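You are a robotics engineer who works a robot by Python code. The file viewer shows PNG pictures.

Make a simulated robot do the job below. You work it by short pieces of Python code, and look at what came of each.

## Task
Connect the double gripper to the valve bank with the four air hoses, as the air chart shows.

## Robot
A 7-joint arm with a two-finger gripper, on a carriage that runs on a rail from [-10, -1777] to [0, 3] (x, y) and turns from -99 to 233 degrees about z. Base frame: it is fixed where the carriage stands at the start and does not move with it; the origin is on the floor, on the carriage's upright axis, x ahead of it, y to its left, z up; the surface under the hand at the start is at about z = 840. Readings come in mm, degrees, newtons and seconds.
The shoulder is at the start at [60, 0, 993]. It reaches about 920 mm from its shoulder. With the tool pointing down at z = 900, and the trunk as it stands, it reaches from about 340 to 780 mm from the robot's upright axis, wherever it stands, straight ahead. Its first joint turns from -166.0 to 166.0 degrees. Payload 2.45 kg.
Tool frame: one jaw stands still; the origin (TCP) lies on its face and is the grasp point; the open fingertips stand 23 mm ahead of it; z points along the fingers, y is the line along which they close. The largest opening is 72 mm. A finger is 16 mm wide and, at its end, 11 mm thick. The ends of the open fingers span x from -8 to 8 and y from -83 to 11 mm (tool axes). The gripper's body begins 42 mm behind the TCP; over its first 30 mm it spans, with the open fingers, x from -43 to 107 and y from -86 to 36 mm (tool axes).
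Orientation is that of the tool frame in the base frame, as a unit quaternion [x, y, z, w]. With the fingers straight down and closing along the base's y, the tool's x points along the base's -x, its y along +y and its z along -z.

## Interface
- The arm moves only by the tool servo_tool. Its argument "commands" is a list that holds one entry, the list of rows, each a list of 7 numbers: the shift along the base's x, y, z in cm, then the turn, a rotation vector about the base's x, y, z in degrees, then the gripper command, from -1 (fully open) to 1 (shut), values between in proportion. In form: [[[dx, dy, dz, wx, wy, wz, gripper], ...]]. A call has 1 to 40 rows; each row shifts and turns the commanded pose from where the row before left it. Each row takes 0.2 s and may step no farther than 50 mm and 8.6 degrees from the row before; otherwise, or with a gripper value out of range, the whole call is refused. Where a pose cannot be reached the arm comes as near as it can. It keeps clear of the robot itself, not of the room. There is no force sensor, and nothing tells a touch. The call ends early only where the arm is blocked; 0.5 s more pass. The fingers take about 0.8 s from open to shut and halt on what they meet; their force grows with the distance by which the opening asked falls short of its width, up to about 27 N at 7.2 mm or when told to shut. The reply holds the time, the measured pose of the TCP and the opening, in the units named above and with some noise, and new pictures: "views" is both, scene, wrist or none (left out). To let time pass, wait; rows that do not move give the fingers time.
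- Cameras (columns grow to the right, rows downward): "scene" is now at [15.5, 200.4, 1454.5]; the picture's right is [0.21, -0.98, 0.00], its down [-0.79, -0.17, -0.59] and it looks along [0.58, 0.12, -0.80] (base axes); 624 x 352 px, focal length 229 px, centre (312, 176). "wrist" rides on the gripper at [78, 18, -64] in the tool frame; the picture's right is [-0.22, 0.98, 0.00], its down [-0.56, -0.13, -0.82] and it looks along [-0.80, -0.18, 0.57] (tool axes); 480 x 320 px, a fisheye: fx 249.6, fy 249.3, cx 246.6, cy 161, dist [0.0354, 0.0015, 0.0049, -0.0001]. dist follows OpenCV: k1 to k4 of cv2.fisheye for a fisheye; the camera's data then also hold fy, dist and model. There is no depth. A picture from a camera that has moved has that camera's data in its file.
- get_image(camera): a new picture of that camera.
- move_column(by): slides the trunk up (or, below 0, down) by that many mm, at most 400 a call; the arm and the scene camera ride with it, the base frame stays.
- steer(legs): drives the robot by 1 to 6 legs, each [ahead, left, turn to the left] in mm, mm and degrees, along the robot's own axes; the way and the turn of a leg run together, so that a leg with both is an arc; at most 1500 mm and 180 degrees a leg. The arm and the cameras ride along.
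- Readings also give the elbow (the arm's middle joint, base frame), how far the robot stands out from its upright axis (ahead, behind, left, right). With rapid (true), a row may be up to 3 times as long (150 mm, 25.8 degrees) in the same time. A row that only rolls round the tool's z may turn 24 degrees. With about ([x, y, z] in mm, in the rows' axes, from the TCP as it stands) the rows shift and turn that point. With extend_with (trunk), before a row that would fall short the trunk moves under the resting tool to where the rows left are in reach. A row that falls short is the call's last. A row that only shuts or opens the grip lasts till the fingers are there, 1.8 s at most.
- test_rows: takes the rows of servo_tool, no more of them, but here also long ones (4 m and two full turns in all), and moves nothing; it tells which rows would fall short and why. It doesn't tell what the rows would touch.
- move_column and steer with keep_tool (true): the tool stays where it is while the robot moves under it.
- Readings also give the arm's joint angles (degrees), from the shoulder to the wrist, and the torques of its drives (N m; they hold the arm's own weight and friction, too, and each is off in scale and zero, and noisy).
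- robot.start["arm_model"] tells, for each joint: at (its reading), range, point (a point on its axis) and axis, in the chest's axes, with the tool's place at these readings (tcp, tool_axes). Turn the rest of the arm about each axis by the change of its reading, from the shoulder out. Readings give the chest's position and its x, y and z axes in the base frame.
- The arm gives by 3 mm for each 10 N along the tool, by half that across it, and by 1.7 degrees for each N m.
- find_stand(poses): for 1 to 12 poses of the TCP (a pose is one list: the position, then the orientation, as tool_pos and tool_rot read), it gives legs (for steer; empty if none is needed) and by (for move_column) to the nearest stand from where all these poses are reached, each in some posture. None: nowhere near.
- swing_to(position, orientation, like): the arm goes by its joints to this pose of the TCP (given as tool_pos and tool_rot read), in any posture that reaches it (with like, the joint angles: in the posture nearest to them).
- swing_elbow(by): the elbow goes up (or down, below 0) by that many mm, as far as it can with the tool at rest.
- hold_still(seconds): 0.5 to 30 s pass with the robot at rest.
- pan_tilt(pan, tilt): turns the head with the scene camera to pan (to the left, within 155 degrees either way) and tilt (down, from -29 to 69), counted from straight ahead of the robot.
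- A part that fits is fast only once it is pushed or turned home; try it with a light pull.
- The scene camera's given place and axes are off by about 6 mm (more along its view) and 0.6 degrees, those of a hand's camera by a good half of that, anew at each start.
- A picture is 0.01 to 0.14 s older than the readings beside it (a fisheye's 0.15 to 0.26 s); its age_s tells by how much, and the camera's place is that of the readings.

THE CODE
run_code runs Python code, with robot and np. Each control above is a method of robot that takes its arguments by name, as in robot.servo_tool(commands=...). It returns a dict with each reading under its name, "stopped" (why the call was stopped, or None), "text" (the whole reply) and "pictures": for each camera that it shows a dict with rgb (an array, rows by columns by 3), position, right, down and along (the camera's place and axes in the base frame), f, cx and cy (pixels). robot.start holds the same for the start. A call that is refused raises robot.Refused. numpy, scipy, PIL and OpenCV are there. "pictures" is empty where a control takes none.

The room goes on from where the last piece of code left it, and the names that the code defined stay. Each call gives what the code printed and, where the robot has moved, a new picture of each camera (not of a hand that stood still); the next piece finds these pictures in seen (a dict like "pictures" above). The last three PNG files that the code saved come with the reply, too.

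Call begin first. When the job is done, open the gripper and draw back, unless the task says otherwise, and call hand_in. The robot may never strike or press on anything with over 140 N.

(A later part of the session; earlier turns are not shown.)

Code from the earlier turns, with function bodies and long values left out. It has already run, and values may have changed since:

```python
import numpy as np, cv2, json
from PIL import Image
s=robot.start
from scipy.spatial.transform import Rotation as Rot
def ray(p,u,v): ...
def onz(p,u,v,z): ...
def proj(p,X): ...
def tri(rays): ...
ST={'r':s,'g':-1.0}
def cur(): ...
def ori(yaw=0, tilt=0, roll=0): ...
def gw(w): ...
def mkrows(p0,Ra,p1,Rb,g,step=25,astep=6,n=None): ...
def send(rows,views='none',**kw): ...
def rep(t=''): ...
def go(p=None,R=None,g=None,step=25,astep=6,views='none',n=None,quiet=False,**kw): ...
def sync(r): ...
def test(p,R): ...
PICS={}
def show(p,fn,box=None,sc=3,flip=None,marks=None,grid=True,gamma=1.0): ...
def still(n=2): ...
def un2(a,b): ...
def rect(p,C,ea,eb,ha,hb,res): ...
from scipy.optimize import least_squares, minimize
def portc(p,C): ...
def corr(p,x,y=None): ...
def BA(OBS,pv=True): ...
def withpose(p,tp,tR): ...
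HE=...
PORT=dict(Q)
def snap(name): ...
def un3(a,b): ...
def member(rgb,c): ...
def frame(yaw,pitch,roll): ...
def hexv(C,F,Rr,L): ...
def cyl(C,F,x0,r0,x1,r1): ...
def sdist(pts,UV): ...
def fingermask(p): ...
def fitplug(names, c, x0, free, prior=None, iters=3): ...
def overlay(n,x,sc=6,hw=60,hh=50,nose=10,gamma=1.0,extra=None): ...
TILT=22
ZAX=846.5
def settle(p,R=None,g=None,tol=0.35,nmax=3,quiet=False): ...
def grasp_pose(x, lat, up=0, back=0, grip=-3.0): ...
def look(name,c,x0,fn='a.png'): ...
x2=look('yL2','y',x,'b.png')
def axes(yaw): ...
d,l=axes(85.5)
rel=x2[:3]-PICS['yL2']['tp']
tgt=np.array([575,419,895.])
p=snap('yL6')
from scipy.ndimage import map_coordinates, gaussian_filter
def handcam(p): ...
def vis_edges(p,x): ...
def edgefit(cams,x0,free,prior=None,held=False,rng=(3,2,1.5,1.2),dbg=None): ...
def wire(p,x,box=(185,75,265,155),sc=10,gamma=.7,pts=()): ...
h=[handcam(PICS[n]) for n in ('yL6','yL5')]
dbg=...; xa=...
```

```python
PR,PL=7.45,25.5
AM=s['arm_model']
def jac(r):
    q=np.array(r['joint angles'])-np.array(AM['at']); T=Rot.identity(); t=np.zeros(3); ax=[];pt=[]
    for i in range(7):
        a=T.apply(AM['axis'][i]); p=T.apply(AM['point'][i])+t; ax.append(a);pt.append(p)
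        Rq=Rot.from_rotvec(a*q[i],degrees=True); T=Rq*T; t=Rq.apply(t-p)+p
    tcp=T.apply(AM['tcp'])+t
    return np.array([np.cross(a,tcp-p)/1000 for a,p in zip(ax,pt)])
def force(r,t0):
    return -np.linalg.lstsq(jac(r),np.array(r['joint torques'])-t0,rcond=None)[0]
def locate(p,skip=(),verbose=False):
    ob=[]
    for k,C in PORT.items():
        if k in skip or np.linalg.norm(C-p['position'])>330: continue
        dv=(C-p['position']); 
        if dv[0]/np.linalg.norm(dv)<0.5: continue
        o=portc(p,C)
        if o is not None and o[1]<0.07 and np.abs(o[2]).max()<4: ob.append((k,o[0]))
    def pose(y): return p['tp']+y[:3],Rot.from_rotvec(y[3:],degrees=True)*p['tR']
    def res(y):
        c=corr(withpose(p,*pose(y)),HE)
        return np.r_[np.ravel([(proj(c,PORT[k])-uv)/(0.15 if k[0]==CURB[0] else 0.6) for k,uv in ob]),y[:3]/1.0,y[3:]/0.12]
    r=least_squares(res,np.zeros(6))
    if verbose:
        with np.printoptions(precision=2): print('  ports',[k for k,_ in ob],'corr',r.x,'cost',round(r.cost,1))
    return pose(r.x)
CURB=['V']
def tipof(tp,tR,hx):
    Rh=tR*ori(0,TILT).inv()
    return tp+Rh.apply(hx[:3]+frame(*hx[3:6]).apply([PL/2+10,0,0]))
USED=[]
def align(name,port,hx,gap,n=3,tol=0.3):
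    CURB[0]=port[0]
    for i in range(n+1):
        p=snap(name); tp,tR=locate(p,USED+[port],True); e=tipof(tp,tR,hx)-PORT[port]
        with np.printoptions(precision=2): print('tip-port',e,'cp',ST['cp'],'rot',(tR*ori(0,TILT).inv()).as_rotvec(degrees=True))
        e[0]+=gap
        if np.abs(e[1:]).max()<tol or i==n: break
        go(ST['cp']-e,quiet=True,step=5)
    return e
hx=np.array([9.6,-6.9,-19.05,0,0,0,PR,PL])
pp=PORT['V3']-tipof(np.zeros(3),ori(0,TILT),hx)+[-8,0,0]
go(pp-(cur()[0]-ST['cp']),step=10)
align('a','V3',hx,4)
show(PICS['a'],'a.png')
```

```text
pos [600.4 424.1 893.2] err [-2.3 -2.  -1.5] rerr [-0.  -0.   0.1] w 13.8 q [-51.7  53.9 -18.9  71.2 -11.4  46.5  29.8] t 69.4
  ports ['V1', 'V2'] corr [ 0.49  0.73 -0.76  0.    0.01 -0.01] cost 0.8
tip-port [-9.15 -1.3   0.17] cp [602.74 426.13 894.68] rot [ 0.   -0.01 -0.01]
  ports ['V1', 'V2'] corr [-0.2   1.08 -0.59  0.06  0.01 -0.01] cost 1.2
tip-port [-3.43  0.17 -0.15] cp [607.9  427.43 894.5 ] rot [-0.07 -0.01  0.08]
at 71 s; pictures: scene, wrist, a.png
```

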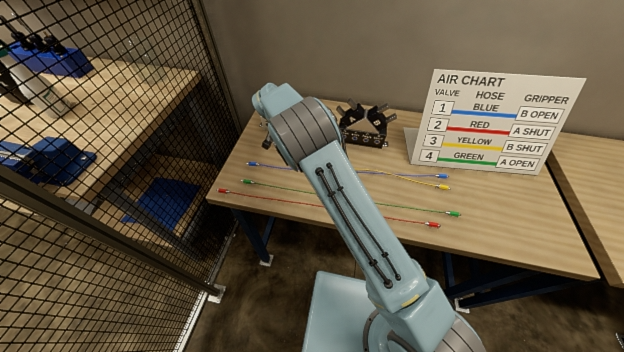

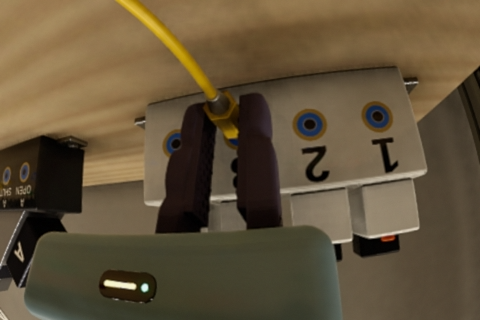

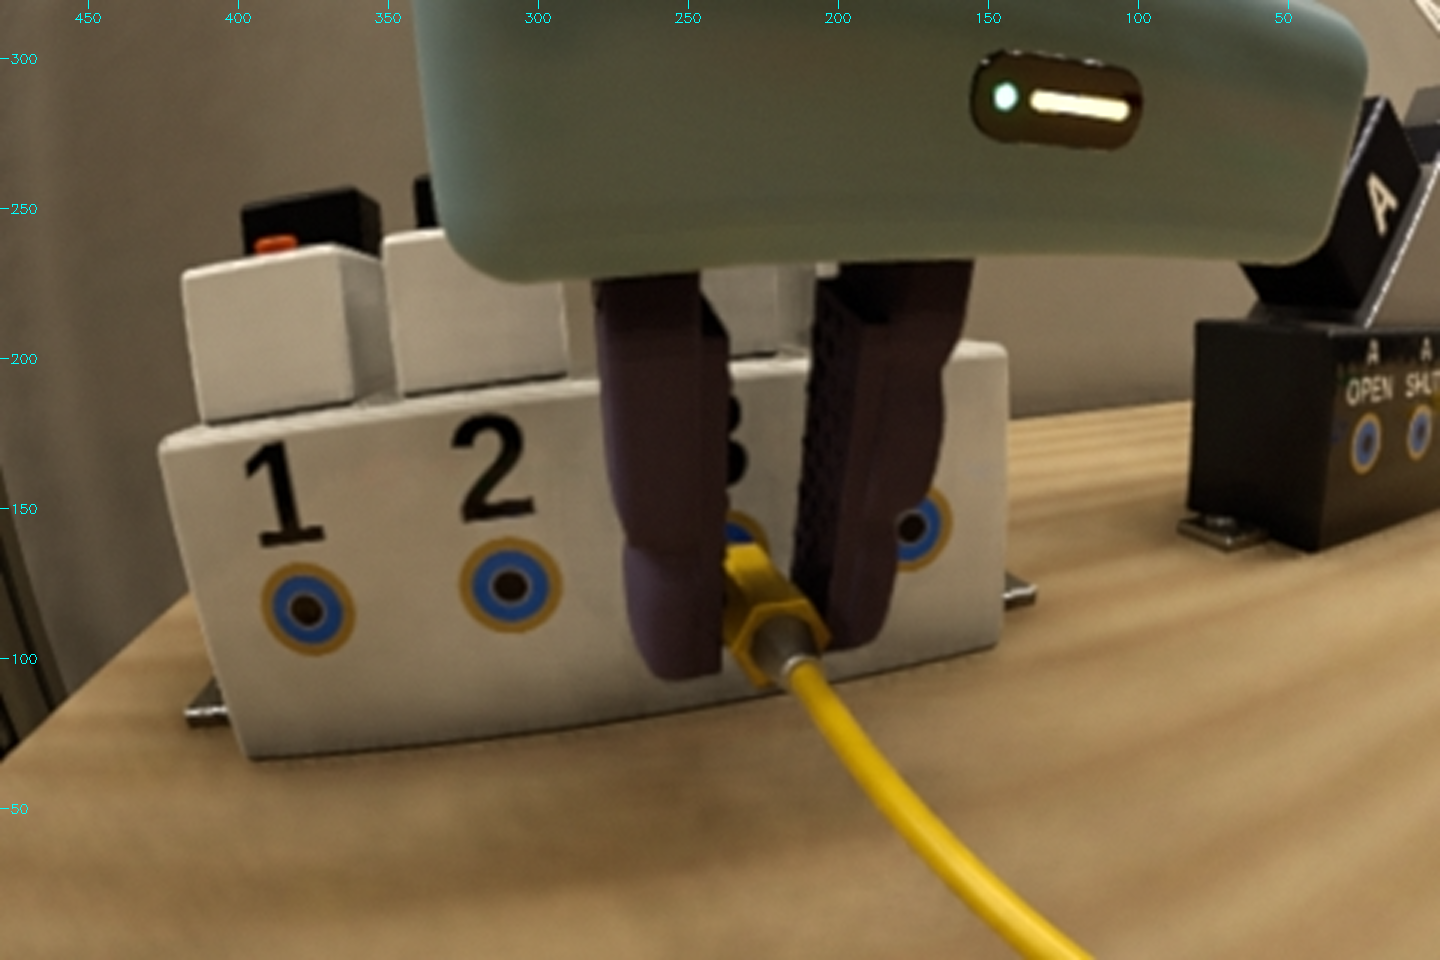

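```python
def push(port,hx,dx,dy=0,dz=0,name='a'):
    go(ST['cp']+[dx,dy,dz],quiet=True,step=2); t1=np.array(ST['r']['joint torques'])
    p=snap(name); tp,tR=locate(p,USED+[port]); e=tipof(tp,tR,hx)-PORT[port]
    r=dict(ST['r']); r['joint torques']=(t1+np.array(r['joint torques']))/2
    F=force(r,ST['t0']); lag=ST['cp']-tp-ST['lag0']
    with np.printoptions(precision=1): print('cpx %.1f'%ST['cp'][0],'tip-port',e,'lag',lag,'F',F,'rot',(tR*ori(0,TILT).inv()).as_rotvec(degrees=True),'w',p['w'])
    return e,lag,F
def zero(port):
    T=[]
    for i in range(2): still(1); T.append(ST['r']['joint torques'])
    ST['t0']=np.mean(T,0); ST['lag0']=ST['cp']-locate(PICS['a'],USED+[port])[0]
zero('V3')
for i in range(9):
    e,lag,F=push('V3',hx,1.5)
    if lag[0]>2.2: break
show(PICS['a'],'a.png',(130,60,350,220),6)
```

```text
cpx 609.4 tip-port [-1.5  0.8  0. ] lag [-0.4 -0.6 -0.2] F [-0.4 -0.1  0.5] rot [-0.1 -0.   0.1] w 13.8
cpx 610.9 tip-port [-0.4 -0.1 -0.1] lag [-0.   0.3 -0.1] F [-0.2 -0.3  0.2] rot [-0.1 -0.   0.1] w 13.8
cpx 612.4 tip-port [ 1.4 -0.4 -0.4] lag [-0.4  0.4  0.2] F [-0.9 -2.  -0.4] rot [-0.2  0.1 -0.2] w 13.8
cpx 613.9 tip-port [ 2.1 -0.4 -0.5] lag [0.4 0.5 0.2] F [-1.1 -1.3 -0.8] rot [-0.1  0.1 -0. ] w 13.8
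cpx 615.4 tip-port [ 3.  -0.4 -0.4] lag [1.  0.4 0.2] F [-2.6 -1.5 -0.5] rot [-0.2  0.1 -0.2] w 13.8
cpx 616.9 tip-port [ 3.7 -0.3 -0.4] lag [1.8 0.3 0.2] F [-5.2 -2.4  0.2] rot [-0.2  0.2 -0.2] w 13.8
cpx 618.4 tip-port [ 4.8 -0.3 -0.5] lag [2.2 0.3 0.2] F [-7.3 -3.5  0.1] rot [-0.2  0.3 -0.3] w 13.8
cpx 619.9 tip-port [ 5.5 -0.3 -0.5] lag [2.9 0.3 0.1] F [-9.2 -2.5 -0.3] rot [-0.2  0.4 -0.3] w 13.8
at 77 s; pictures: scene, wrist, a.png
```

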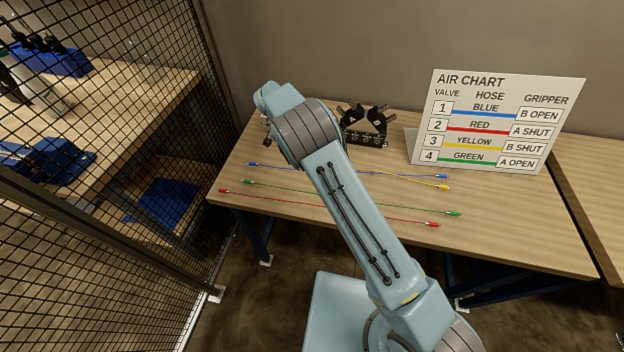

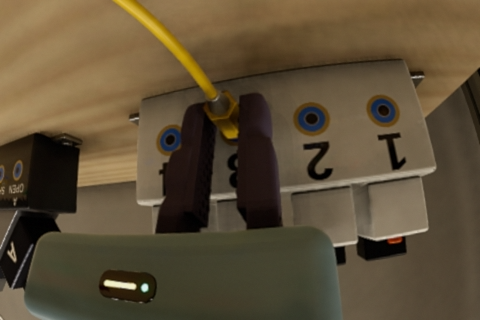

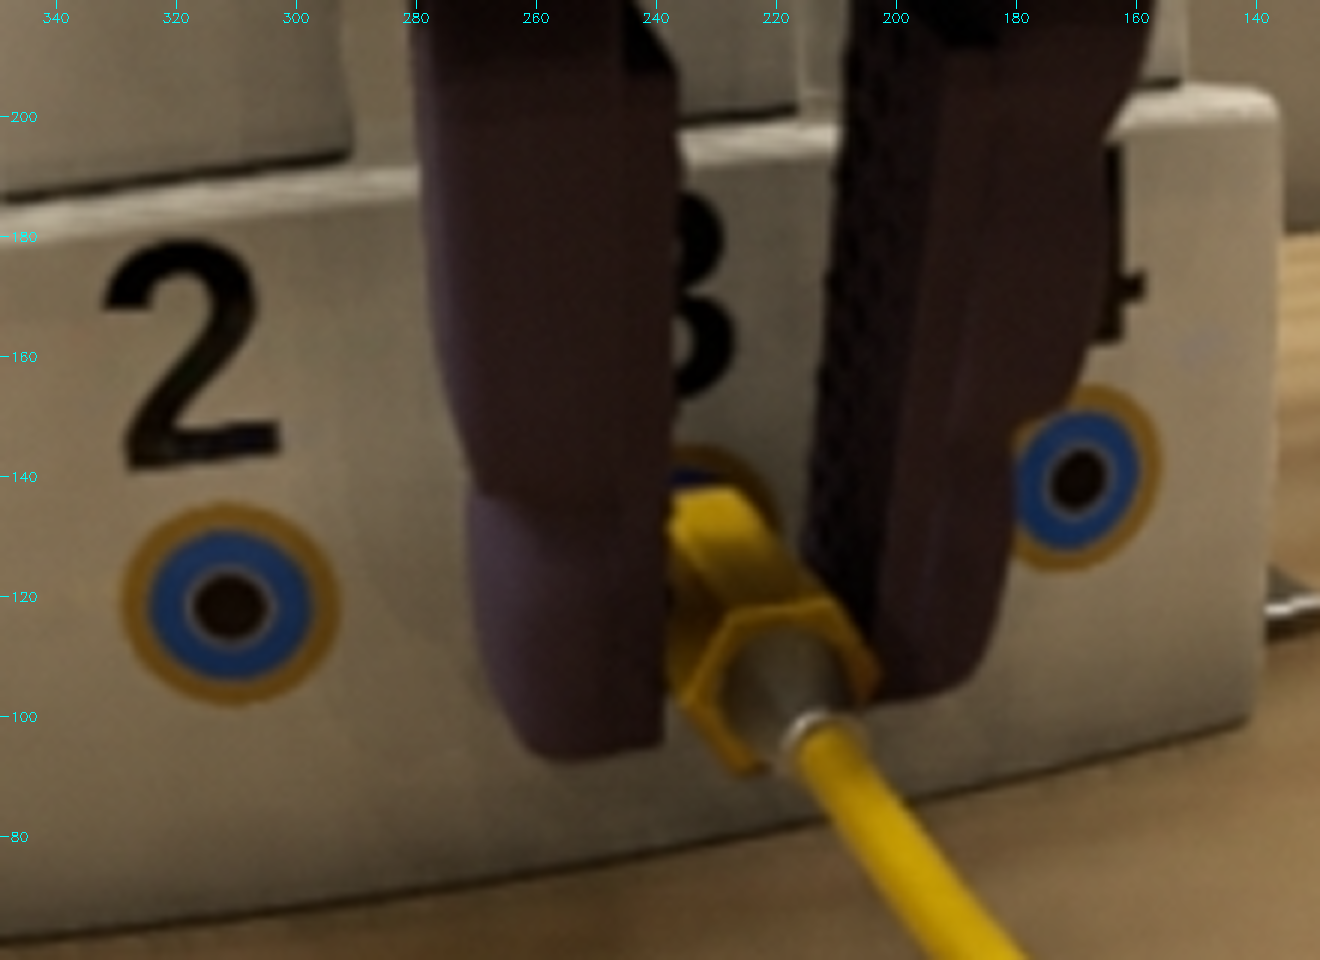

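```python
def inhand(name,hx,free=(0,2,4)):
    x,e,n=edgefit([handcam(PICS[name])],hx,free,rng=(2,1.5,1.2))
    return x
with np.printoptions(precision=2): print(inhand('yL6',hx),inhand('a',hx))
last=5.5
for i in range(8):
    e,lag,F=push('V3',hx,1.3)
    if F[0]<-24 or (e[0]>9 and e[0]-last<0.3 and F[0]<-14): break
    last=e[0]
with np.printoptions(precision=2): print(inhand('a',hx))
show(PICS['a'],'a.png',(130,60,350,220),6)
```

```text
[  9.87  -6.9  -19.18   0.    -1.5    0.     7.45  25.5 ] [ 10.13  -6.9  -18.68   0.     0.84   0.     7.45  25.5 ]
cpx 621.2 tip-port [ 5.8 -0.3 -0.5] lag [3.8 0.3 0. ] F [-10.9  -2.9  -0. ] rot [-0.2  0.6 -0.3] w 13.8
cpx 622.5 tip-port [ 6.5 -0.3 -0.6] lag [4.5 0.2 0.1] F [-13.6  -4.    0.2] rot [-0.1  0.6 -0.4] w 13.8
cpx 623.8 tip-port [ 8.8 -0.2 -0.5] lag [3.5 0.2 0.2] F [-10.9  -3.8  -0.4] rot [-0.2  0.4 -0.3] w 13.8
cpx 625.1 tip-port [10.2 -0.3 -0.5] lag [3.4 0.2 0.1] F [-10.7  -3.7  -0.8] rot [-0.2  0.4 -0.3] w 13.8
cpx 626.4 tip-port [10.4 -0.3 -0.5] lag [4.5 0.2 0.1] F [-11.8  -3.9  -0.3] rot [-0.1  0.4 -0.3] w 13.8
cpx 627.7 tip-port [10.5 -0.3 -0.4] lag [ 5.6  0.1 -0. ] F [-13.6  -4.5  -1. ] rot [-0.2  0.6 -0.4] w 13.8
cpx 629.0 tip-port [10.5 -0.3 -0.4] lag [ 6.8  0.1 -0.1] F [-16.7  -4.   -1. ] rot [-0.2  0.7 -0.4] w 13.8
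[  9.85  -6.9  -18.6    0.     0.75   0.     7.45  25.5 ]
at 82 s; pictures: scene, wrist, a.png
```

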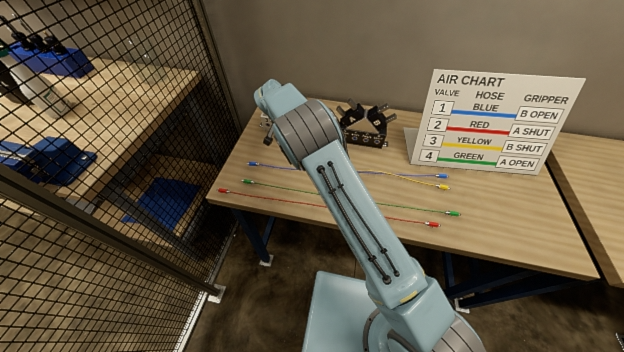

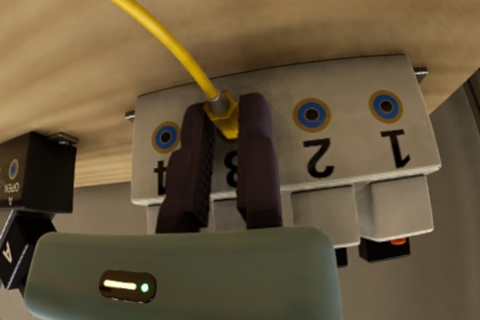

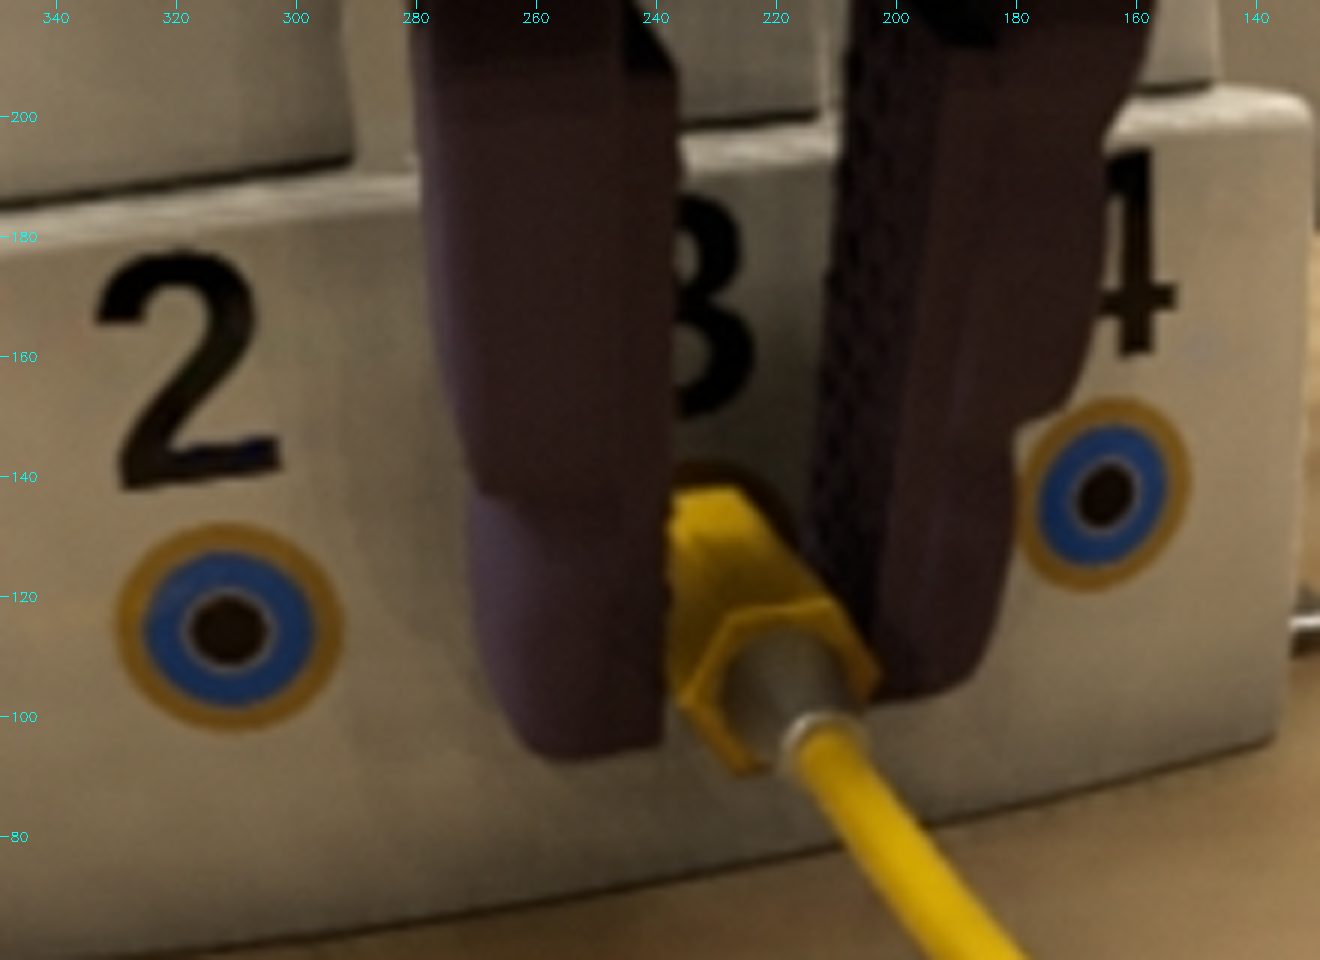

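```python
push('V3',hx,-6.8)
push('V3',hx,-1.5)
e,lag,F=push('V3',hx,-1.2)
with np.printoptions(precision=2): print(inhand('a',hx))
push('V3',hx,-lag[0])
```

```text
cpx 622.2 tip-port [10.6 -0.3 -0.4] lag [0.2 0.3 0.2] F [-0.2 -0.7 -1.2] rot [-0.2  0.1 -0.2] w 13.8
cpx 620.7 tip-port [10.5 -0.3 -0.4] lag [-1.2  0.4  0.3] F [ 4.1 -0.4 -3. ] rot [-0.1 -0.  -0.1] w 13.8
cpx 619.5 tip-port [10.6 -0.3 -0.4] lag [-2.4  0.4  0.4] F [ 5.9  0.1 -0.8] rot [-0.1 -0.3 -0. ] w 13.8
[ 10.11  -6.9  -18.66   0.     0.86   0.     7.45  25.5 ]
cpx 621.9 tip-port [10.5 -0.3 -0.3] lag [-0.   0.4  0.2] F [ 0.1 -0.7 -0.1] rot [-0.2 -0.  -0.1] w 13.8
at 86 s; pictures: scene, wrist
```

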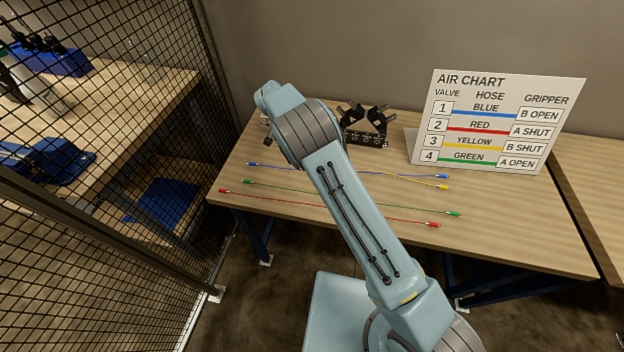

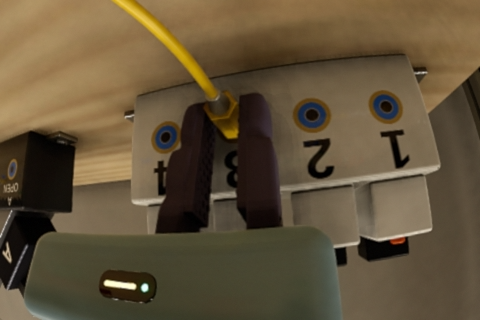

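```python
def release():
    go(g=gw(23),quiet=True); go(ST['cp']+[0,3.5,0],quiet=True)
    go(ST['cp']+[-14,0,30],step=8,quiet=True); go(ST['cp']+[-35,0,25],step=15)
release(); USED.append('V3')
p=snap('r1'); show(p,'a.png')
go([480,200,980],ori(-20,10),step=30); go([470,-40,950],ori(-90,5),gw(40),step=30)
p=snap('r2'); show(p,'b.png')
```

```text
pos [571.2 429.8 947.3] err [-1.7 -1.1 -2.2] rerr [-0. -0.  0.] w 22.6 q [-55.2  47.6 -20.3  74.4 -13.5  50.7  30.1] t 89.7
 pos [479.4 197.6 977.4] err [-0.6 -2.4 -2.6] rerr [ 0.2  0.1 -0.1] w 22.6 q [-47.   22.9 -23.9 113.1  -8.3  45.   31.2] t 92.2
 pos [470.8 -41.6 948. ] err [ 0.8 -1.6 -2. ] rerr [ 0.3 -0.2  0.2] w 39.5 q [-28.6  25.5 -40.8 121.1   6.5  46.   54.3] t 95.0
at 95 s; pictures: scene, wrist, a.png, b.png
```

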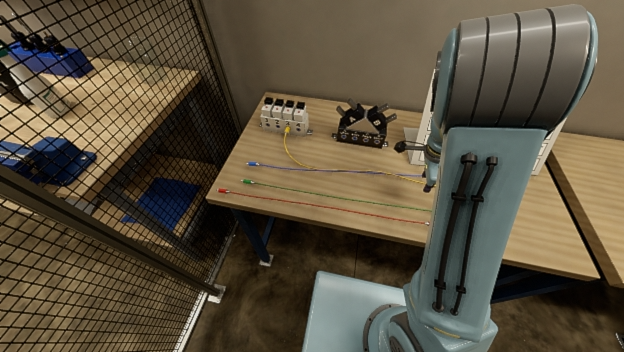

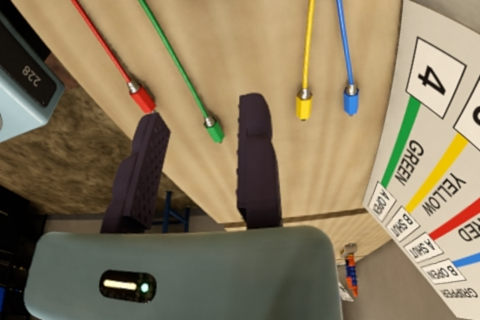

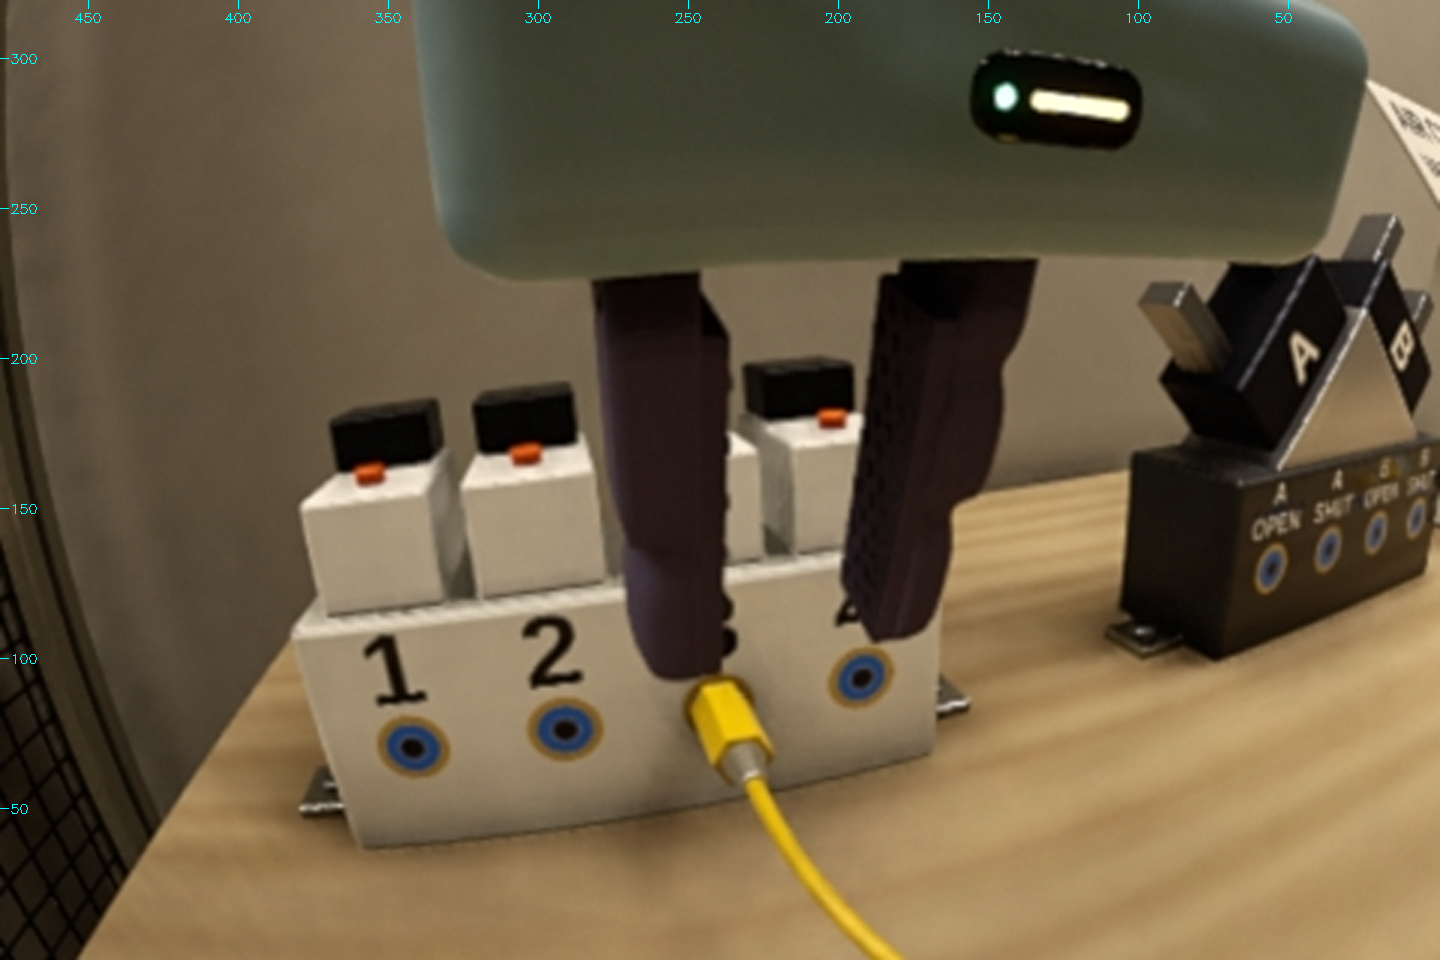

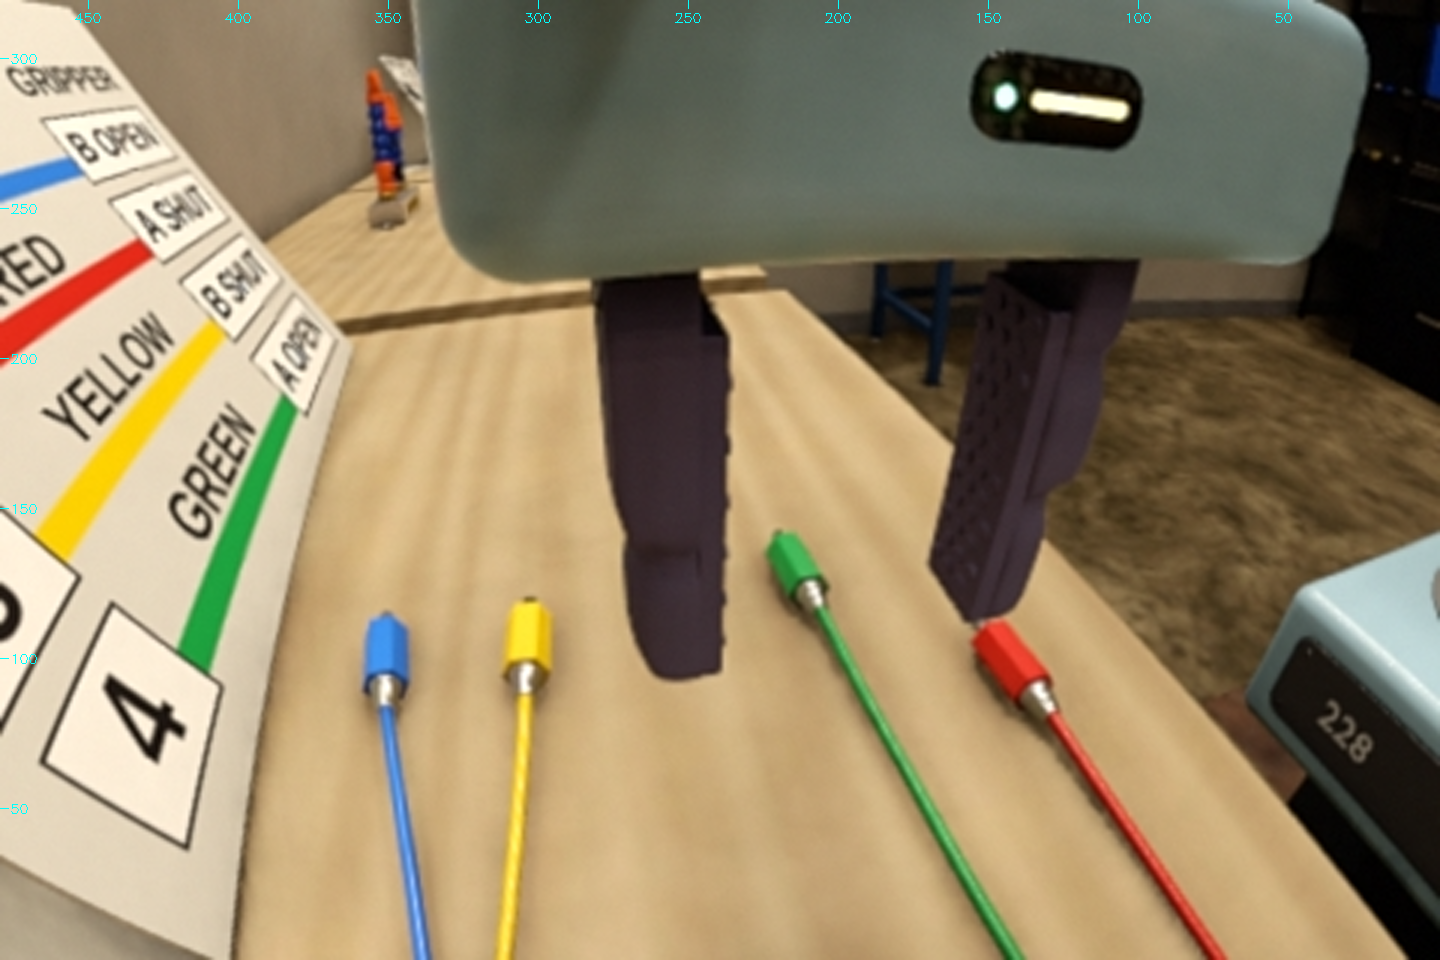

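```python
p=PICS['r2']
def guess(p,a,b):
    A=onz(p,*un3(*a),ZAX);B=onz(p,*un3(*b),ZAX); d=A-B
    return np.r_[A,ZAX*0+np.degrees(np.arctan2(d[1],d[0])),0,0,PR,PL]
def fit1(name,c,x0):
    x,e=fitplug([name],c,[x0[0],x0[1],ZAX,x0[3],0,x0[5],PR,PL],[0,1,3])
    x2,e2,n=edgefit([PICS[name]],x,[0,1,3,5],rng=(2,1.5,1.2))
    with np.printoptions(precision=2): print(name,c,x[[0,1,3]],round(e,2),'edge',x2[[0,1,3,5]],round(e2,2),n)
    return x2
def boxaround(p,X,hw=40,hh=40):
    c=proj(p,X); x0=int(np.clip(c[0]-hw,0,480-2*hw));y0=int(np.clip(c[1]-hh,0,320-2*hh)); return (x0,y0,x0+2*hw,y0+2*hh)
def look(name,c,x0,fn='a.png'):
    p=snap(name); x=fit1(name,c,x0)
    if fn: Image.fromarray(np.hstack([show(p,None,sc=2),wire(p,x,boxaround(p,x[:3]),8)])).save(fn)
    return x
XR={}
for c,a,b in (('y',(528,640),(526,700)),('b',(387,655),(387,715)),('g',(796,565),(822,612)),('r',(1010,662),(1055,718))):
    XR[c]=fit1('r2',c,guess(p,a,b))
x=XR['y']
pp,R=grasp_pose(x,15,30,5); print(pp,test(pp,R))
go(pp+[0,10,20],R,gw(32)); go(pp)
x=look('yR0','y',x)
```

```text
r2 y [ 510.44 -133.38  -95.16] 0.23 edge [ 510.32 -133.91  -94.59    0.35] 0.25 56
r2 b [ 556.4  -136.24  -83.32] 0.11 edge [ 556.3  -135.53  -83.97   -8.36] 0.24 71
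r2 g [ 417.87 -151.94  -86.88] 0.15 edge [ 418.05 -151.6   -87.96    1.  ] 0.17 66
r2 r [369.   -88.98 -89.57] 0.15 edge [368.61 -89.13 -88.96  -3.87] 0.18 82
[ 526.5 -120.   895.3] every row is in reach
 pos [ 523.8 -111.1  911.7] err [-2.7 -1.1 -3.6] rerr [-0.2 -0.1 -0.2] w 31.7 q [-28.9  41.4 -48.3 111.3   1.9  42.4  63. ] t 96.5
 pos [ 524.3 -121.   891.3] err [-2.2 -1.  -4. ] rerr [-0.1 -0.2 -0.1] w 31.7 q [-26.4  43.3 -46.4 111.6   4.1  39.   62.6] t 97.1
yR0 y [ 508.49 -133.6   -95.81] 0.22 edge [ 508.4  -133.12  -94.69   -0.28] 0.28 151
at 97 s; pictures: scene, wrist, a.png
```

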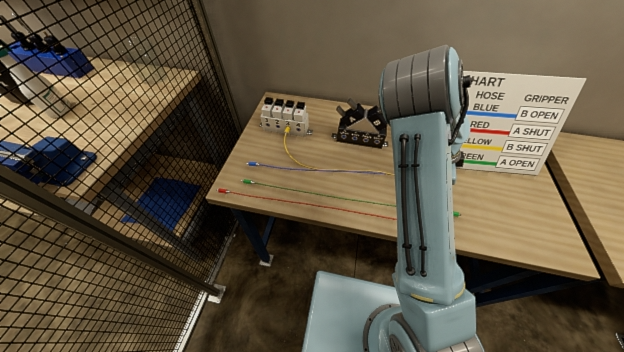

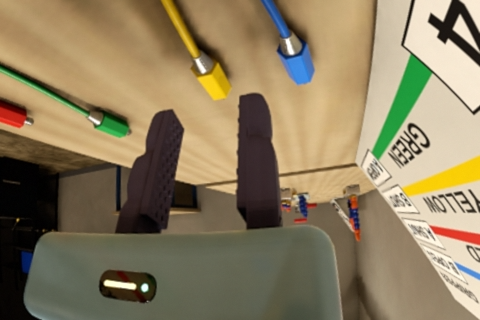

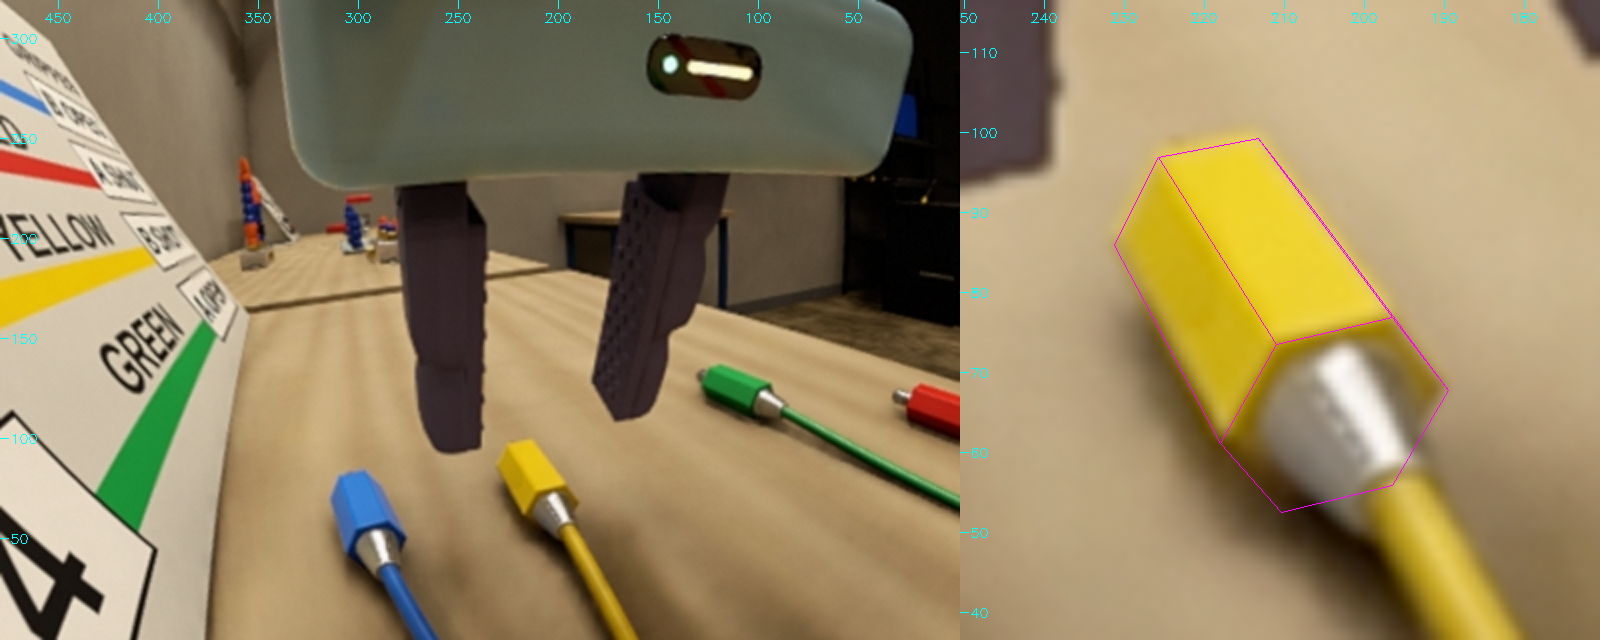

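```python
def descend(tag,c,x,lat=15):
    pp,R=grasp_pose(x,lat,3.5); off=cur()[0]-ST['cp']
    go(pp-off+[0,0,8],R,step=10,quiet=True); off=(off+cur()[0]-ST['cp'])/2
    go(pp-off,step=4,quiet=True)
    T=[]
    for i in range(2): still(1); T.append(ST['r']['joint torques'])
    t0=np.mean(T,0)
    for i in range(9):
        r=go(ST['cp']+[0,0,-1],quiet=True); F=force(r,t0); print('  cz %.1f z %.1f'%(ST['cp'][2],cur()[0][2]),F)
        if F[2]>3.2: break
    go(ST['cp']+[0,0,F[2]/3.3+0.9],quiet=True)
    p=snap(tag); h=handcam(p); PICS['h']=h
    x0=np.array([10.2,-lat,-18.7,0,0,x[5],PR,PL])
    xh,e=fitplug(['h'],c,x0,[0,1,3]); xh,e,n=edgefit([h],xh,[0,1,3,5],rng=(2,1.5,1.2))
    with np.printoptions(precision=2): print('in hand frame',xh,e,n)
    Image.fromarray(np.hstack([show(p,None,sc=2),wire(h,xh,boxaround(h,xh[:3]),8)])).save('a.png')
    return xh
def close(tag,xh):
    Rh=ST['cR']*ori(0,TILT).inv(); Rz=Rot.from_euler('z',xh[3],degrees=True)
    dp=Rh.apply(np.r_[xh[:2],0]-Rz.apply([10.2,-8.4,0]))
    go(ST['cp']+dp,Rz*ST['cR'],gw(24),step=4,quiet=True)
    for w in (19,15,11,0): r=go(g=gw(w),quiet=True)
    still(1); p=snap(tag); print('width',p['w'])
    return fithand(tag,np.array([10.2,-p['w']/2,-18.8,0,0,xh[5],PR,PL]),'b.png')
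def fithand(tag,x0,fn=None):
    p=PICS[tag]; h=handcam(p)
    pr=lambda y:np.array([(y[2]-x0[2])/0.5,y[4]/1.0,(y[1]-x0[1])/0.15])*3
    x,e,n=edgefit([h],x0,[0,1,2,4,5],prior=pr)
    with np.printoptions(precision=2): print('held',x,round(e,2),n)
    if fn: Image.fromarray(np.hstack([show(p,None,sc=2),wire(h,x,sc=8)])).save(fn)
    return x
xh=descend('yR1','y',x)
```

```text
cz 870.8 z 867.9 [-0.3  0.7  1.6]
  cz 869.8 z 866.1 [-0.9  0.9  1.6]
  cz 868.8 z 866.4 [-0.3  0.7  1.4]
  cz 867.8 z 866.7 [ 0.6 -0.2 -0.8]
  cz 866.8 z 864.7 [-1.2  1.   3.6]
in hand frame [  8.69 -14.56 -18.7   -0.82   0.    -1.5    7.45  25.5 ] 0.3154863341929822 129
at 103 s; pictures: scene, wrist, a.png
```

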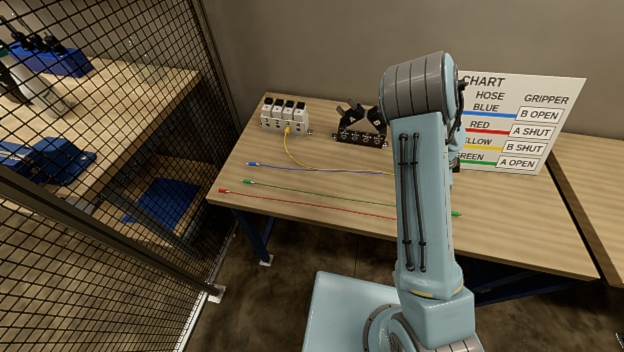

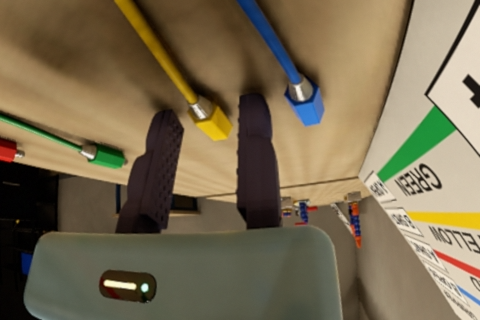

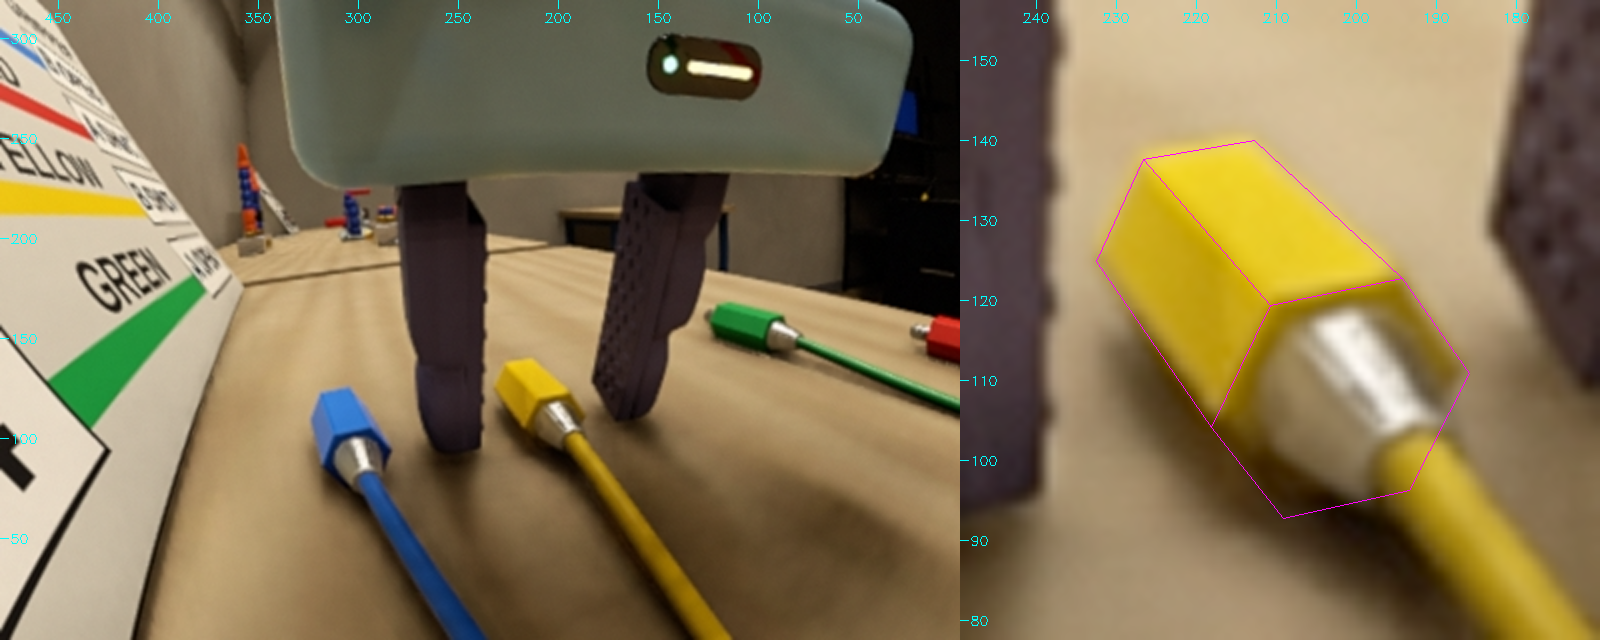

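```python
def touch():
    T=[]
    for i in range(3): still(1); T.append(ST['r']['joint torques'])
    t0=np.mean(T,0); H=[]
    for i in range(9):
        r=go(ST['cp']+[0,0,-1],quiet=True); F=force(r,t0); F=(F+force(still(1),t0))/2; H.append((ST['cp'][2],F[2]))
        if F[2]>5.5: break
    print('  touch',[(round(a,1),round(b,1)) for a,b in H],'z',cur()[0][2])
    go(ST['cp']+[0,0,F[2]/3.3+0.9],quiet=True)
def handlook(tag,c,lat,roll=0):
    p=snap(tag); h=handcam(p); PICS['h']=h
    x0=np.array([10.2,-lat,-18.7,0,0,roll,PR,PL])
    xh,e=fitplug(['h'],c,x0,[0,1,3]); xh,e,n=edgefit([h],xh,[0,1,3,5],rng=(2,1.5,1.2))
    with np.printoptions(precision=2): print('in hand frame',xh,round(e,2),n)
    Image.fromarray(np.hstack([show(p,None,sc=2),wire(h,xh,boxaround(h,xh[:3]),8)])).save('a.png')
    return xh
def descend(tag,c,x,lat=15):
    pp,R=grasp_pose(x,lat,3.0); off=cur()[0]-ST['cp']
    go(pp-off+[0,0,8],R,step=10,quiet=True); off=(off+cur()[0]-ST['cp'])/2
    go(pp-off,step=4,quiet=True); touch()
    return handlook(tag,c,lat,x[5])
touch(); xh=handlook('yR1','y',15)
hx=close('yR2',xh)
```

```text
touch [(np.float64(867.8), np.float64(-0.7)), (np.float64(866.8), np.float64(2.5)), (np.float64(865.8), np.float64(3.1)), (np.float64(864.8), np.float64(6.8))] z 865.1
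in hand frame [  8.72 -14.49 -18.7   -0.68   0.    -1.55   7.45  25.5 ] 0.33 134
width 13.7
held [ 12.8   -6.73 -19.74   0.    -0.5   -7.71   7.45  25.5 ] 0.33 88
at 112 s; pictures: scene, wrist, a.png, b.png
```

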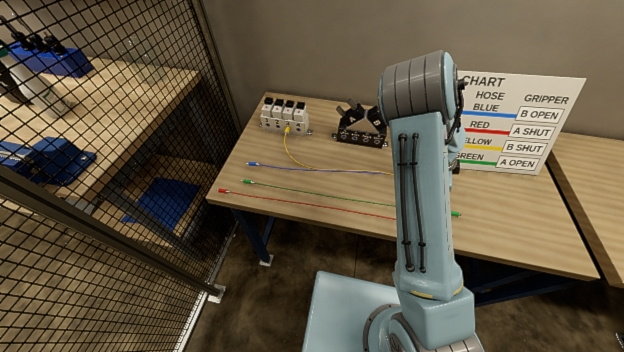

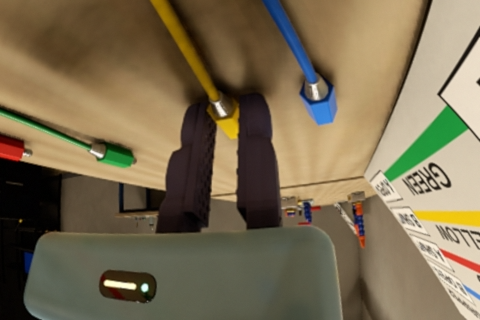

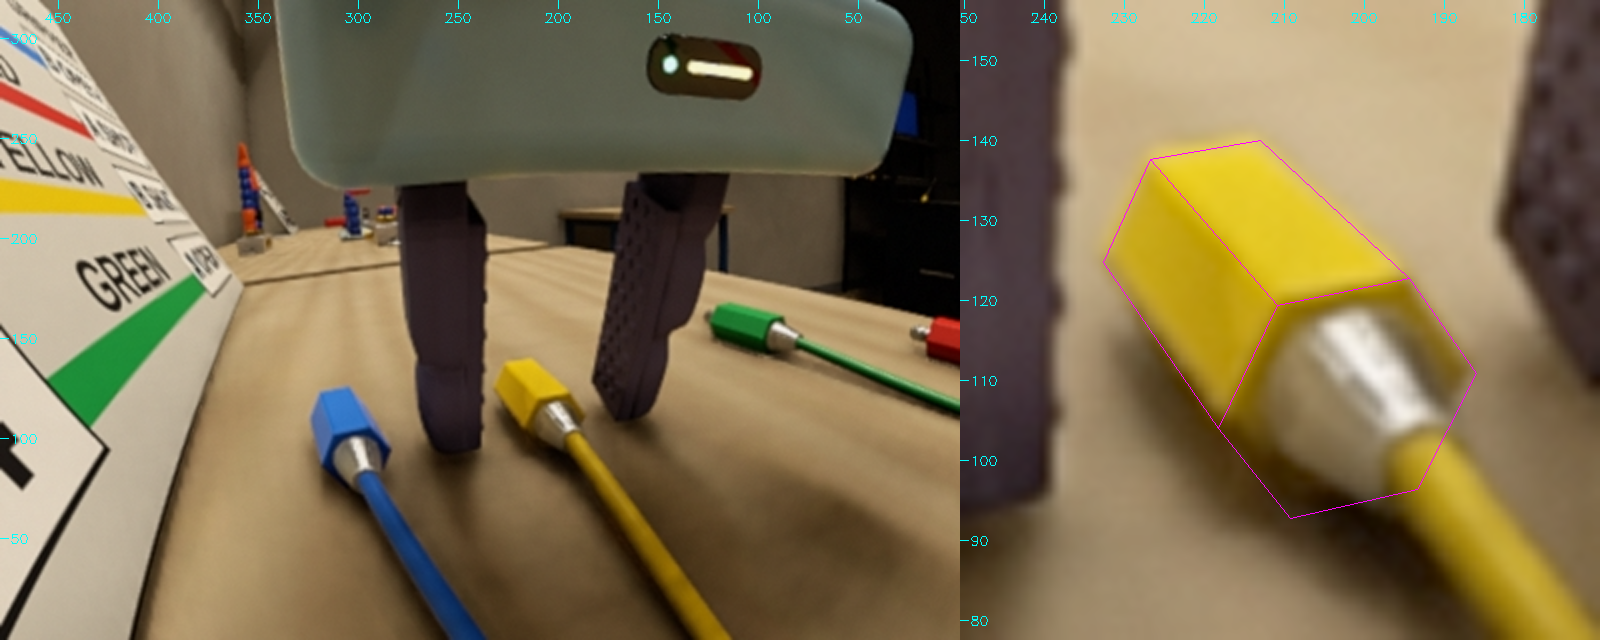

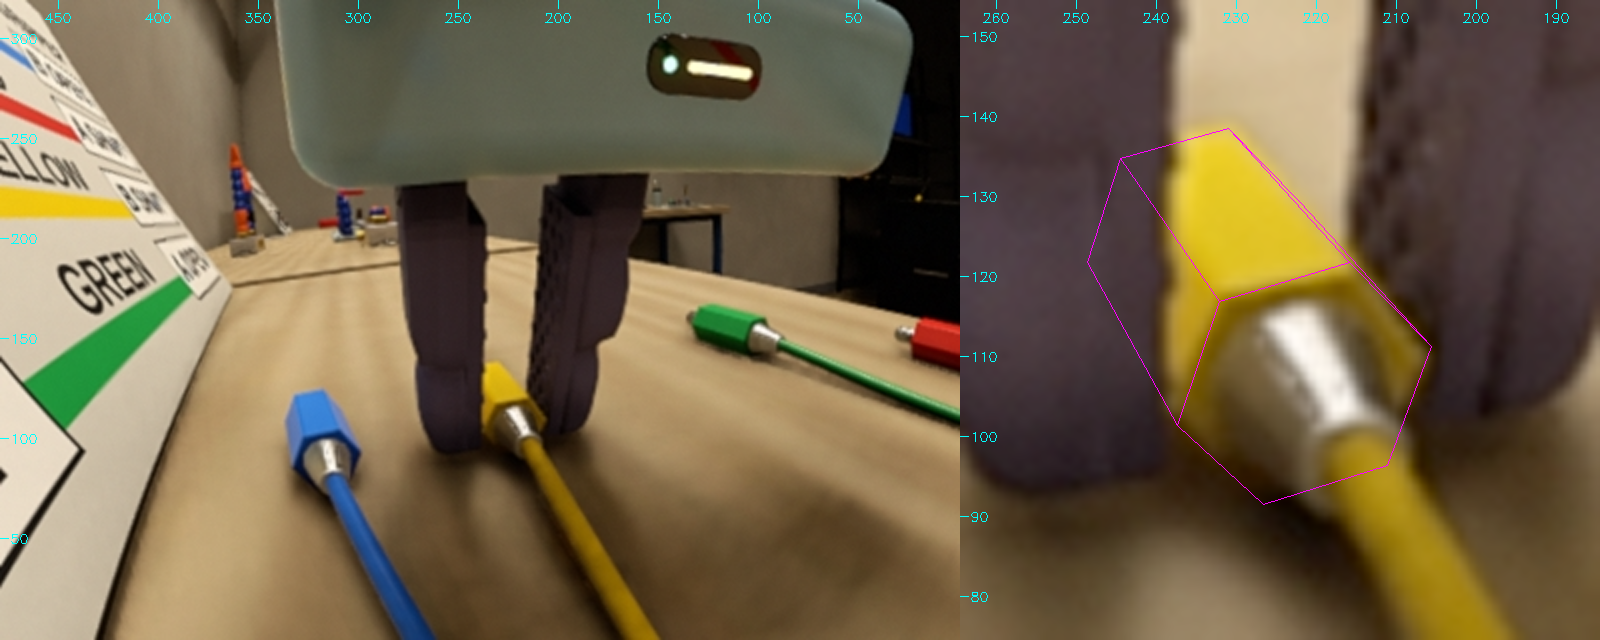

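```python
print('chart corner',onz(PICS['g3'],*un2(1753,427),840),onz(PICS['g2'],*un2(888,364),840),'base back',onz(PICS['g3'],*un2(1540,277),840))
go(ST['cp']+[-3,10,32],step=10); p=snap('yR3')
go([500,0,898],ori(-65,TILT),step=15,astep=5)
go([545,98,897],ori(0,TILT),step=15,astep=5); still(1); p=snap('yR4')
with np.printoptions(precision=2):
    hs=[handcam(PICS[n]) for n in ('yR4','yR3')]
    print(*edgefit(hs,hx,[0,1,2,4,5]))
    print(*edgefit(hs,hx,[0,1,2,3,4,5]))
    x0=hx.copy();x0[:3]=[10.5,-6.2,-18.7]
    print(*edgefit(hs,x0,[0,1,3,4,5]))
hx=fithand('yR4',np.r_[11.5,-6.85,-19,hx[3:]],'a.png')
Image.fromarray(np.hstack([show(PICS[n],None,(185,75,265,155),8,gamma=.7) for n in ('yL6','yR3','yR4')])).save('b.png')
```

```text
chart corner [587.9 -37.3 840. ] [590.2 -43.2 840. ] base back [781.3 -18.1 840. ]
 pos [ 517.  -112.3  896.1] err [-0.4 -1.1 -3.7] rerr [-0.1  0.  -0. ] w 13.7 q [-28.3  42.3 -47.6 113.3   3.9  39.4  63.4] t 113.0
 pos [499.5  -1.6 896. ] err [-0.5 -1.6 -2. ] rerr [-0.2 -0.   0. ] w 13.7 q [-41.4  35.5 -43.  123.3   0.3  24.9  58.4] t 115.3
 pos [543.3  96.5 895.5] err [-1.7 -1.5 -1.5] rerr [-0.1  0.1 -0.2] w 13.7 q [-18.6  29.8  -6.9 120.9 -13.6   9.4  21.9] t 118.4
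[ 12.4   -6.53 -19.53   0.    -0.08  -5.17   7.45  25.5 ] 0.3348770150147263 181
[ 12.56  -6.28 -19.48   1.19   0.45  -3.15   7.45  25.5 ] 0.2907991525884668 128
[ 11.53  -5.61 -18.7    2.96   1.68  -2.45   7.45  25.5 ] 0.2900370189063867 124
held [ 13.1   -6.74 -19.62   0.     0.78  -4.17   7.45  25.5 ] 0.29 72
at 119 s; pictures: scene, wrist, a.png, b.png
```

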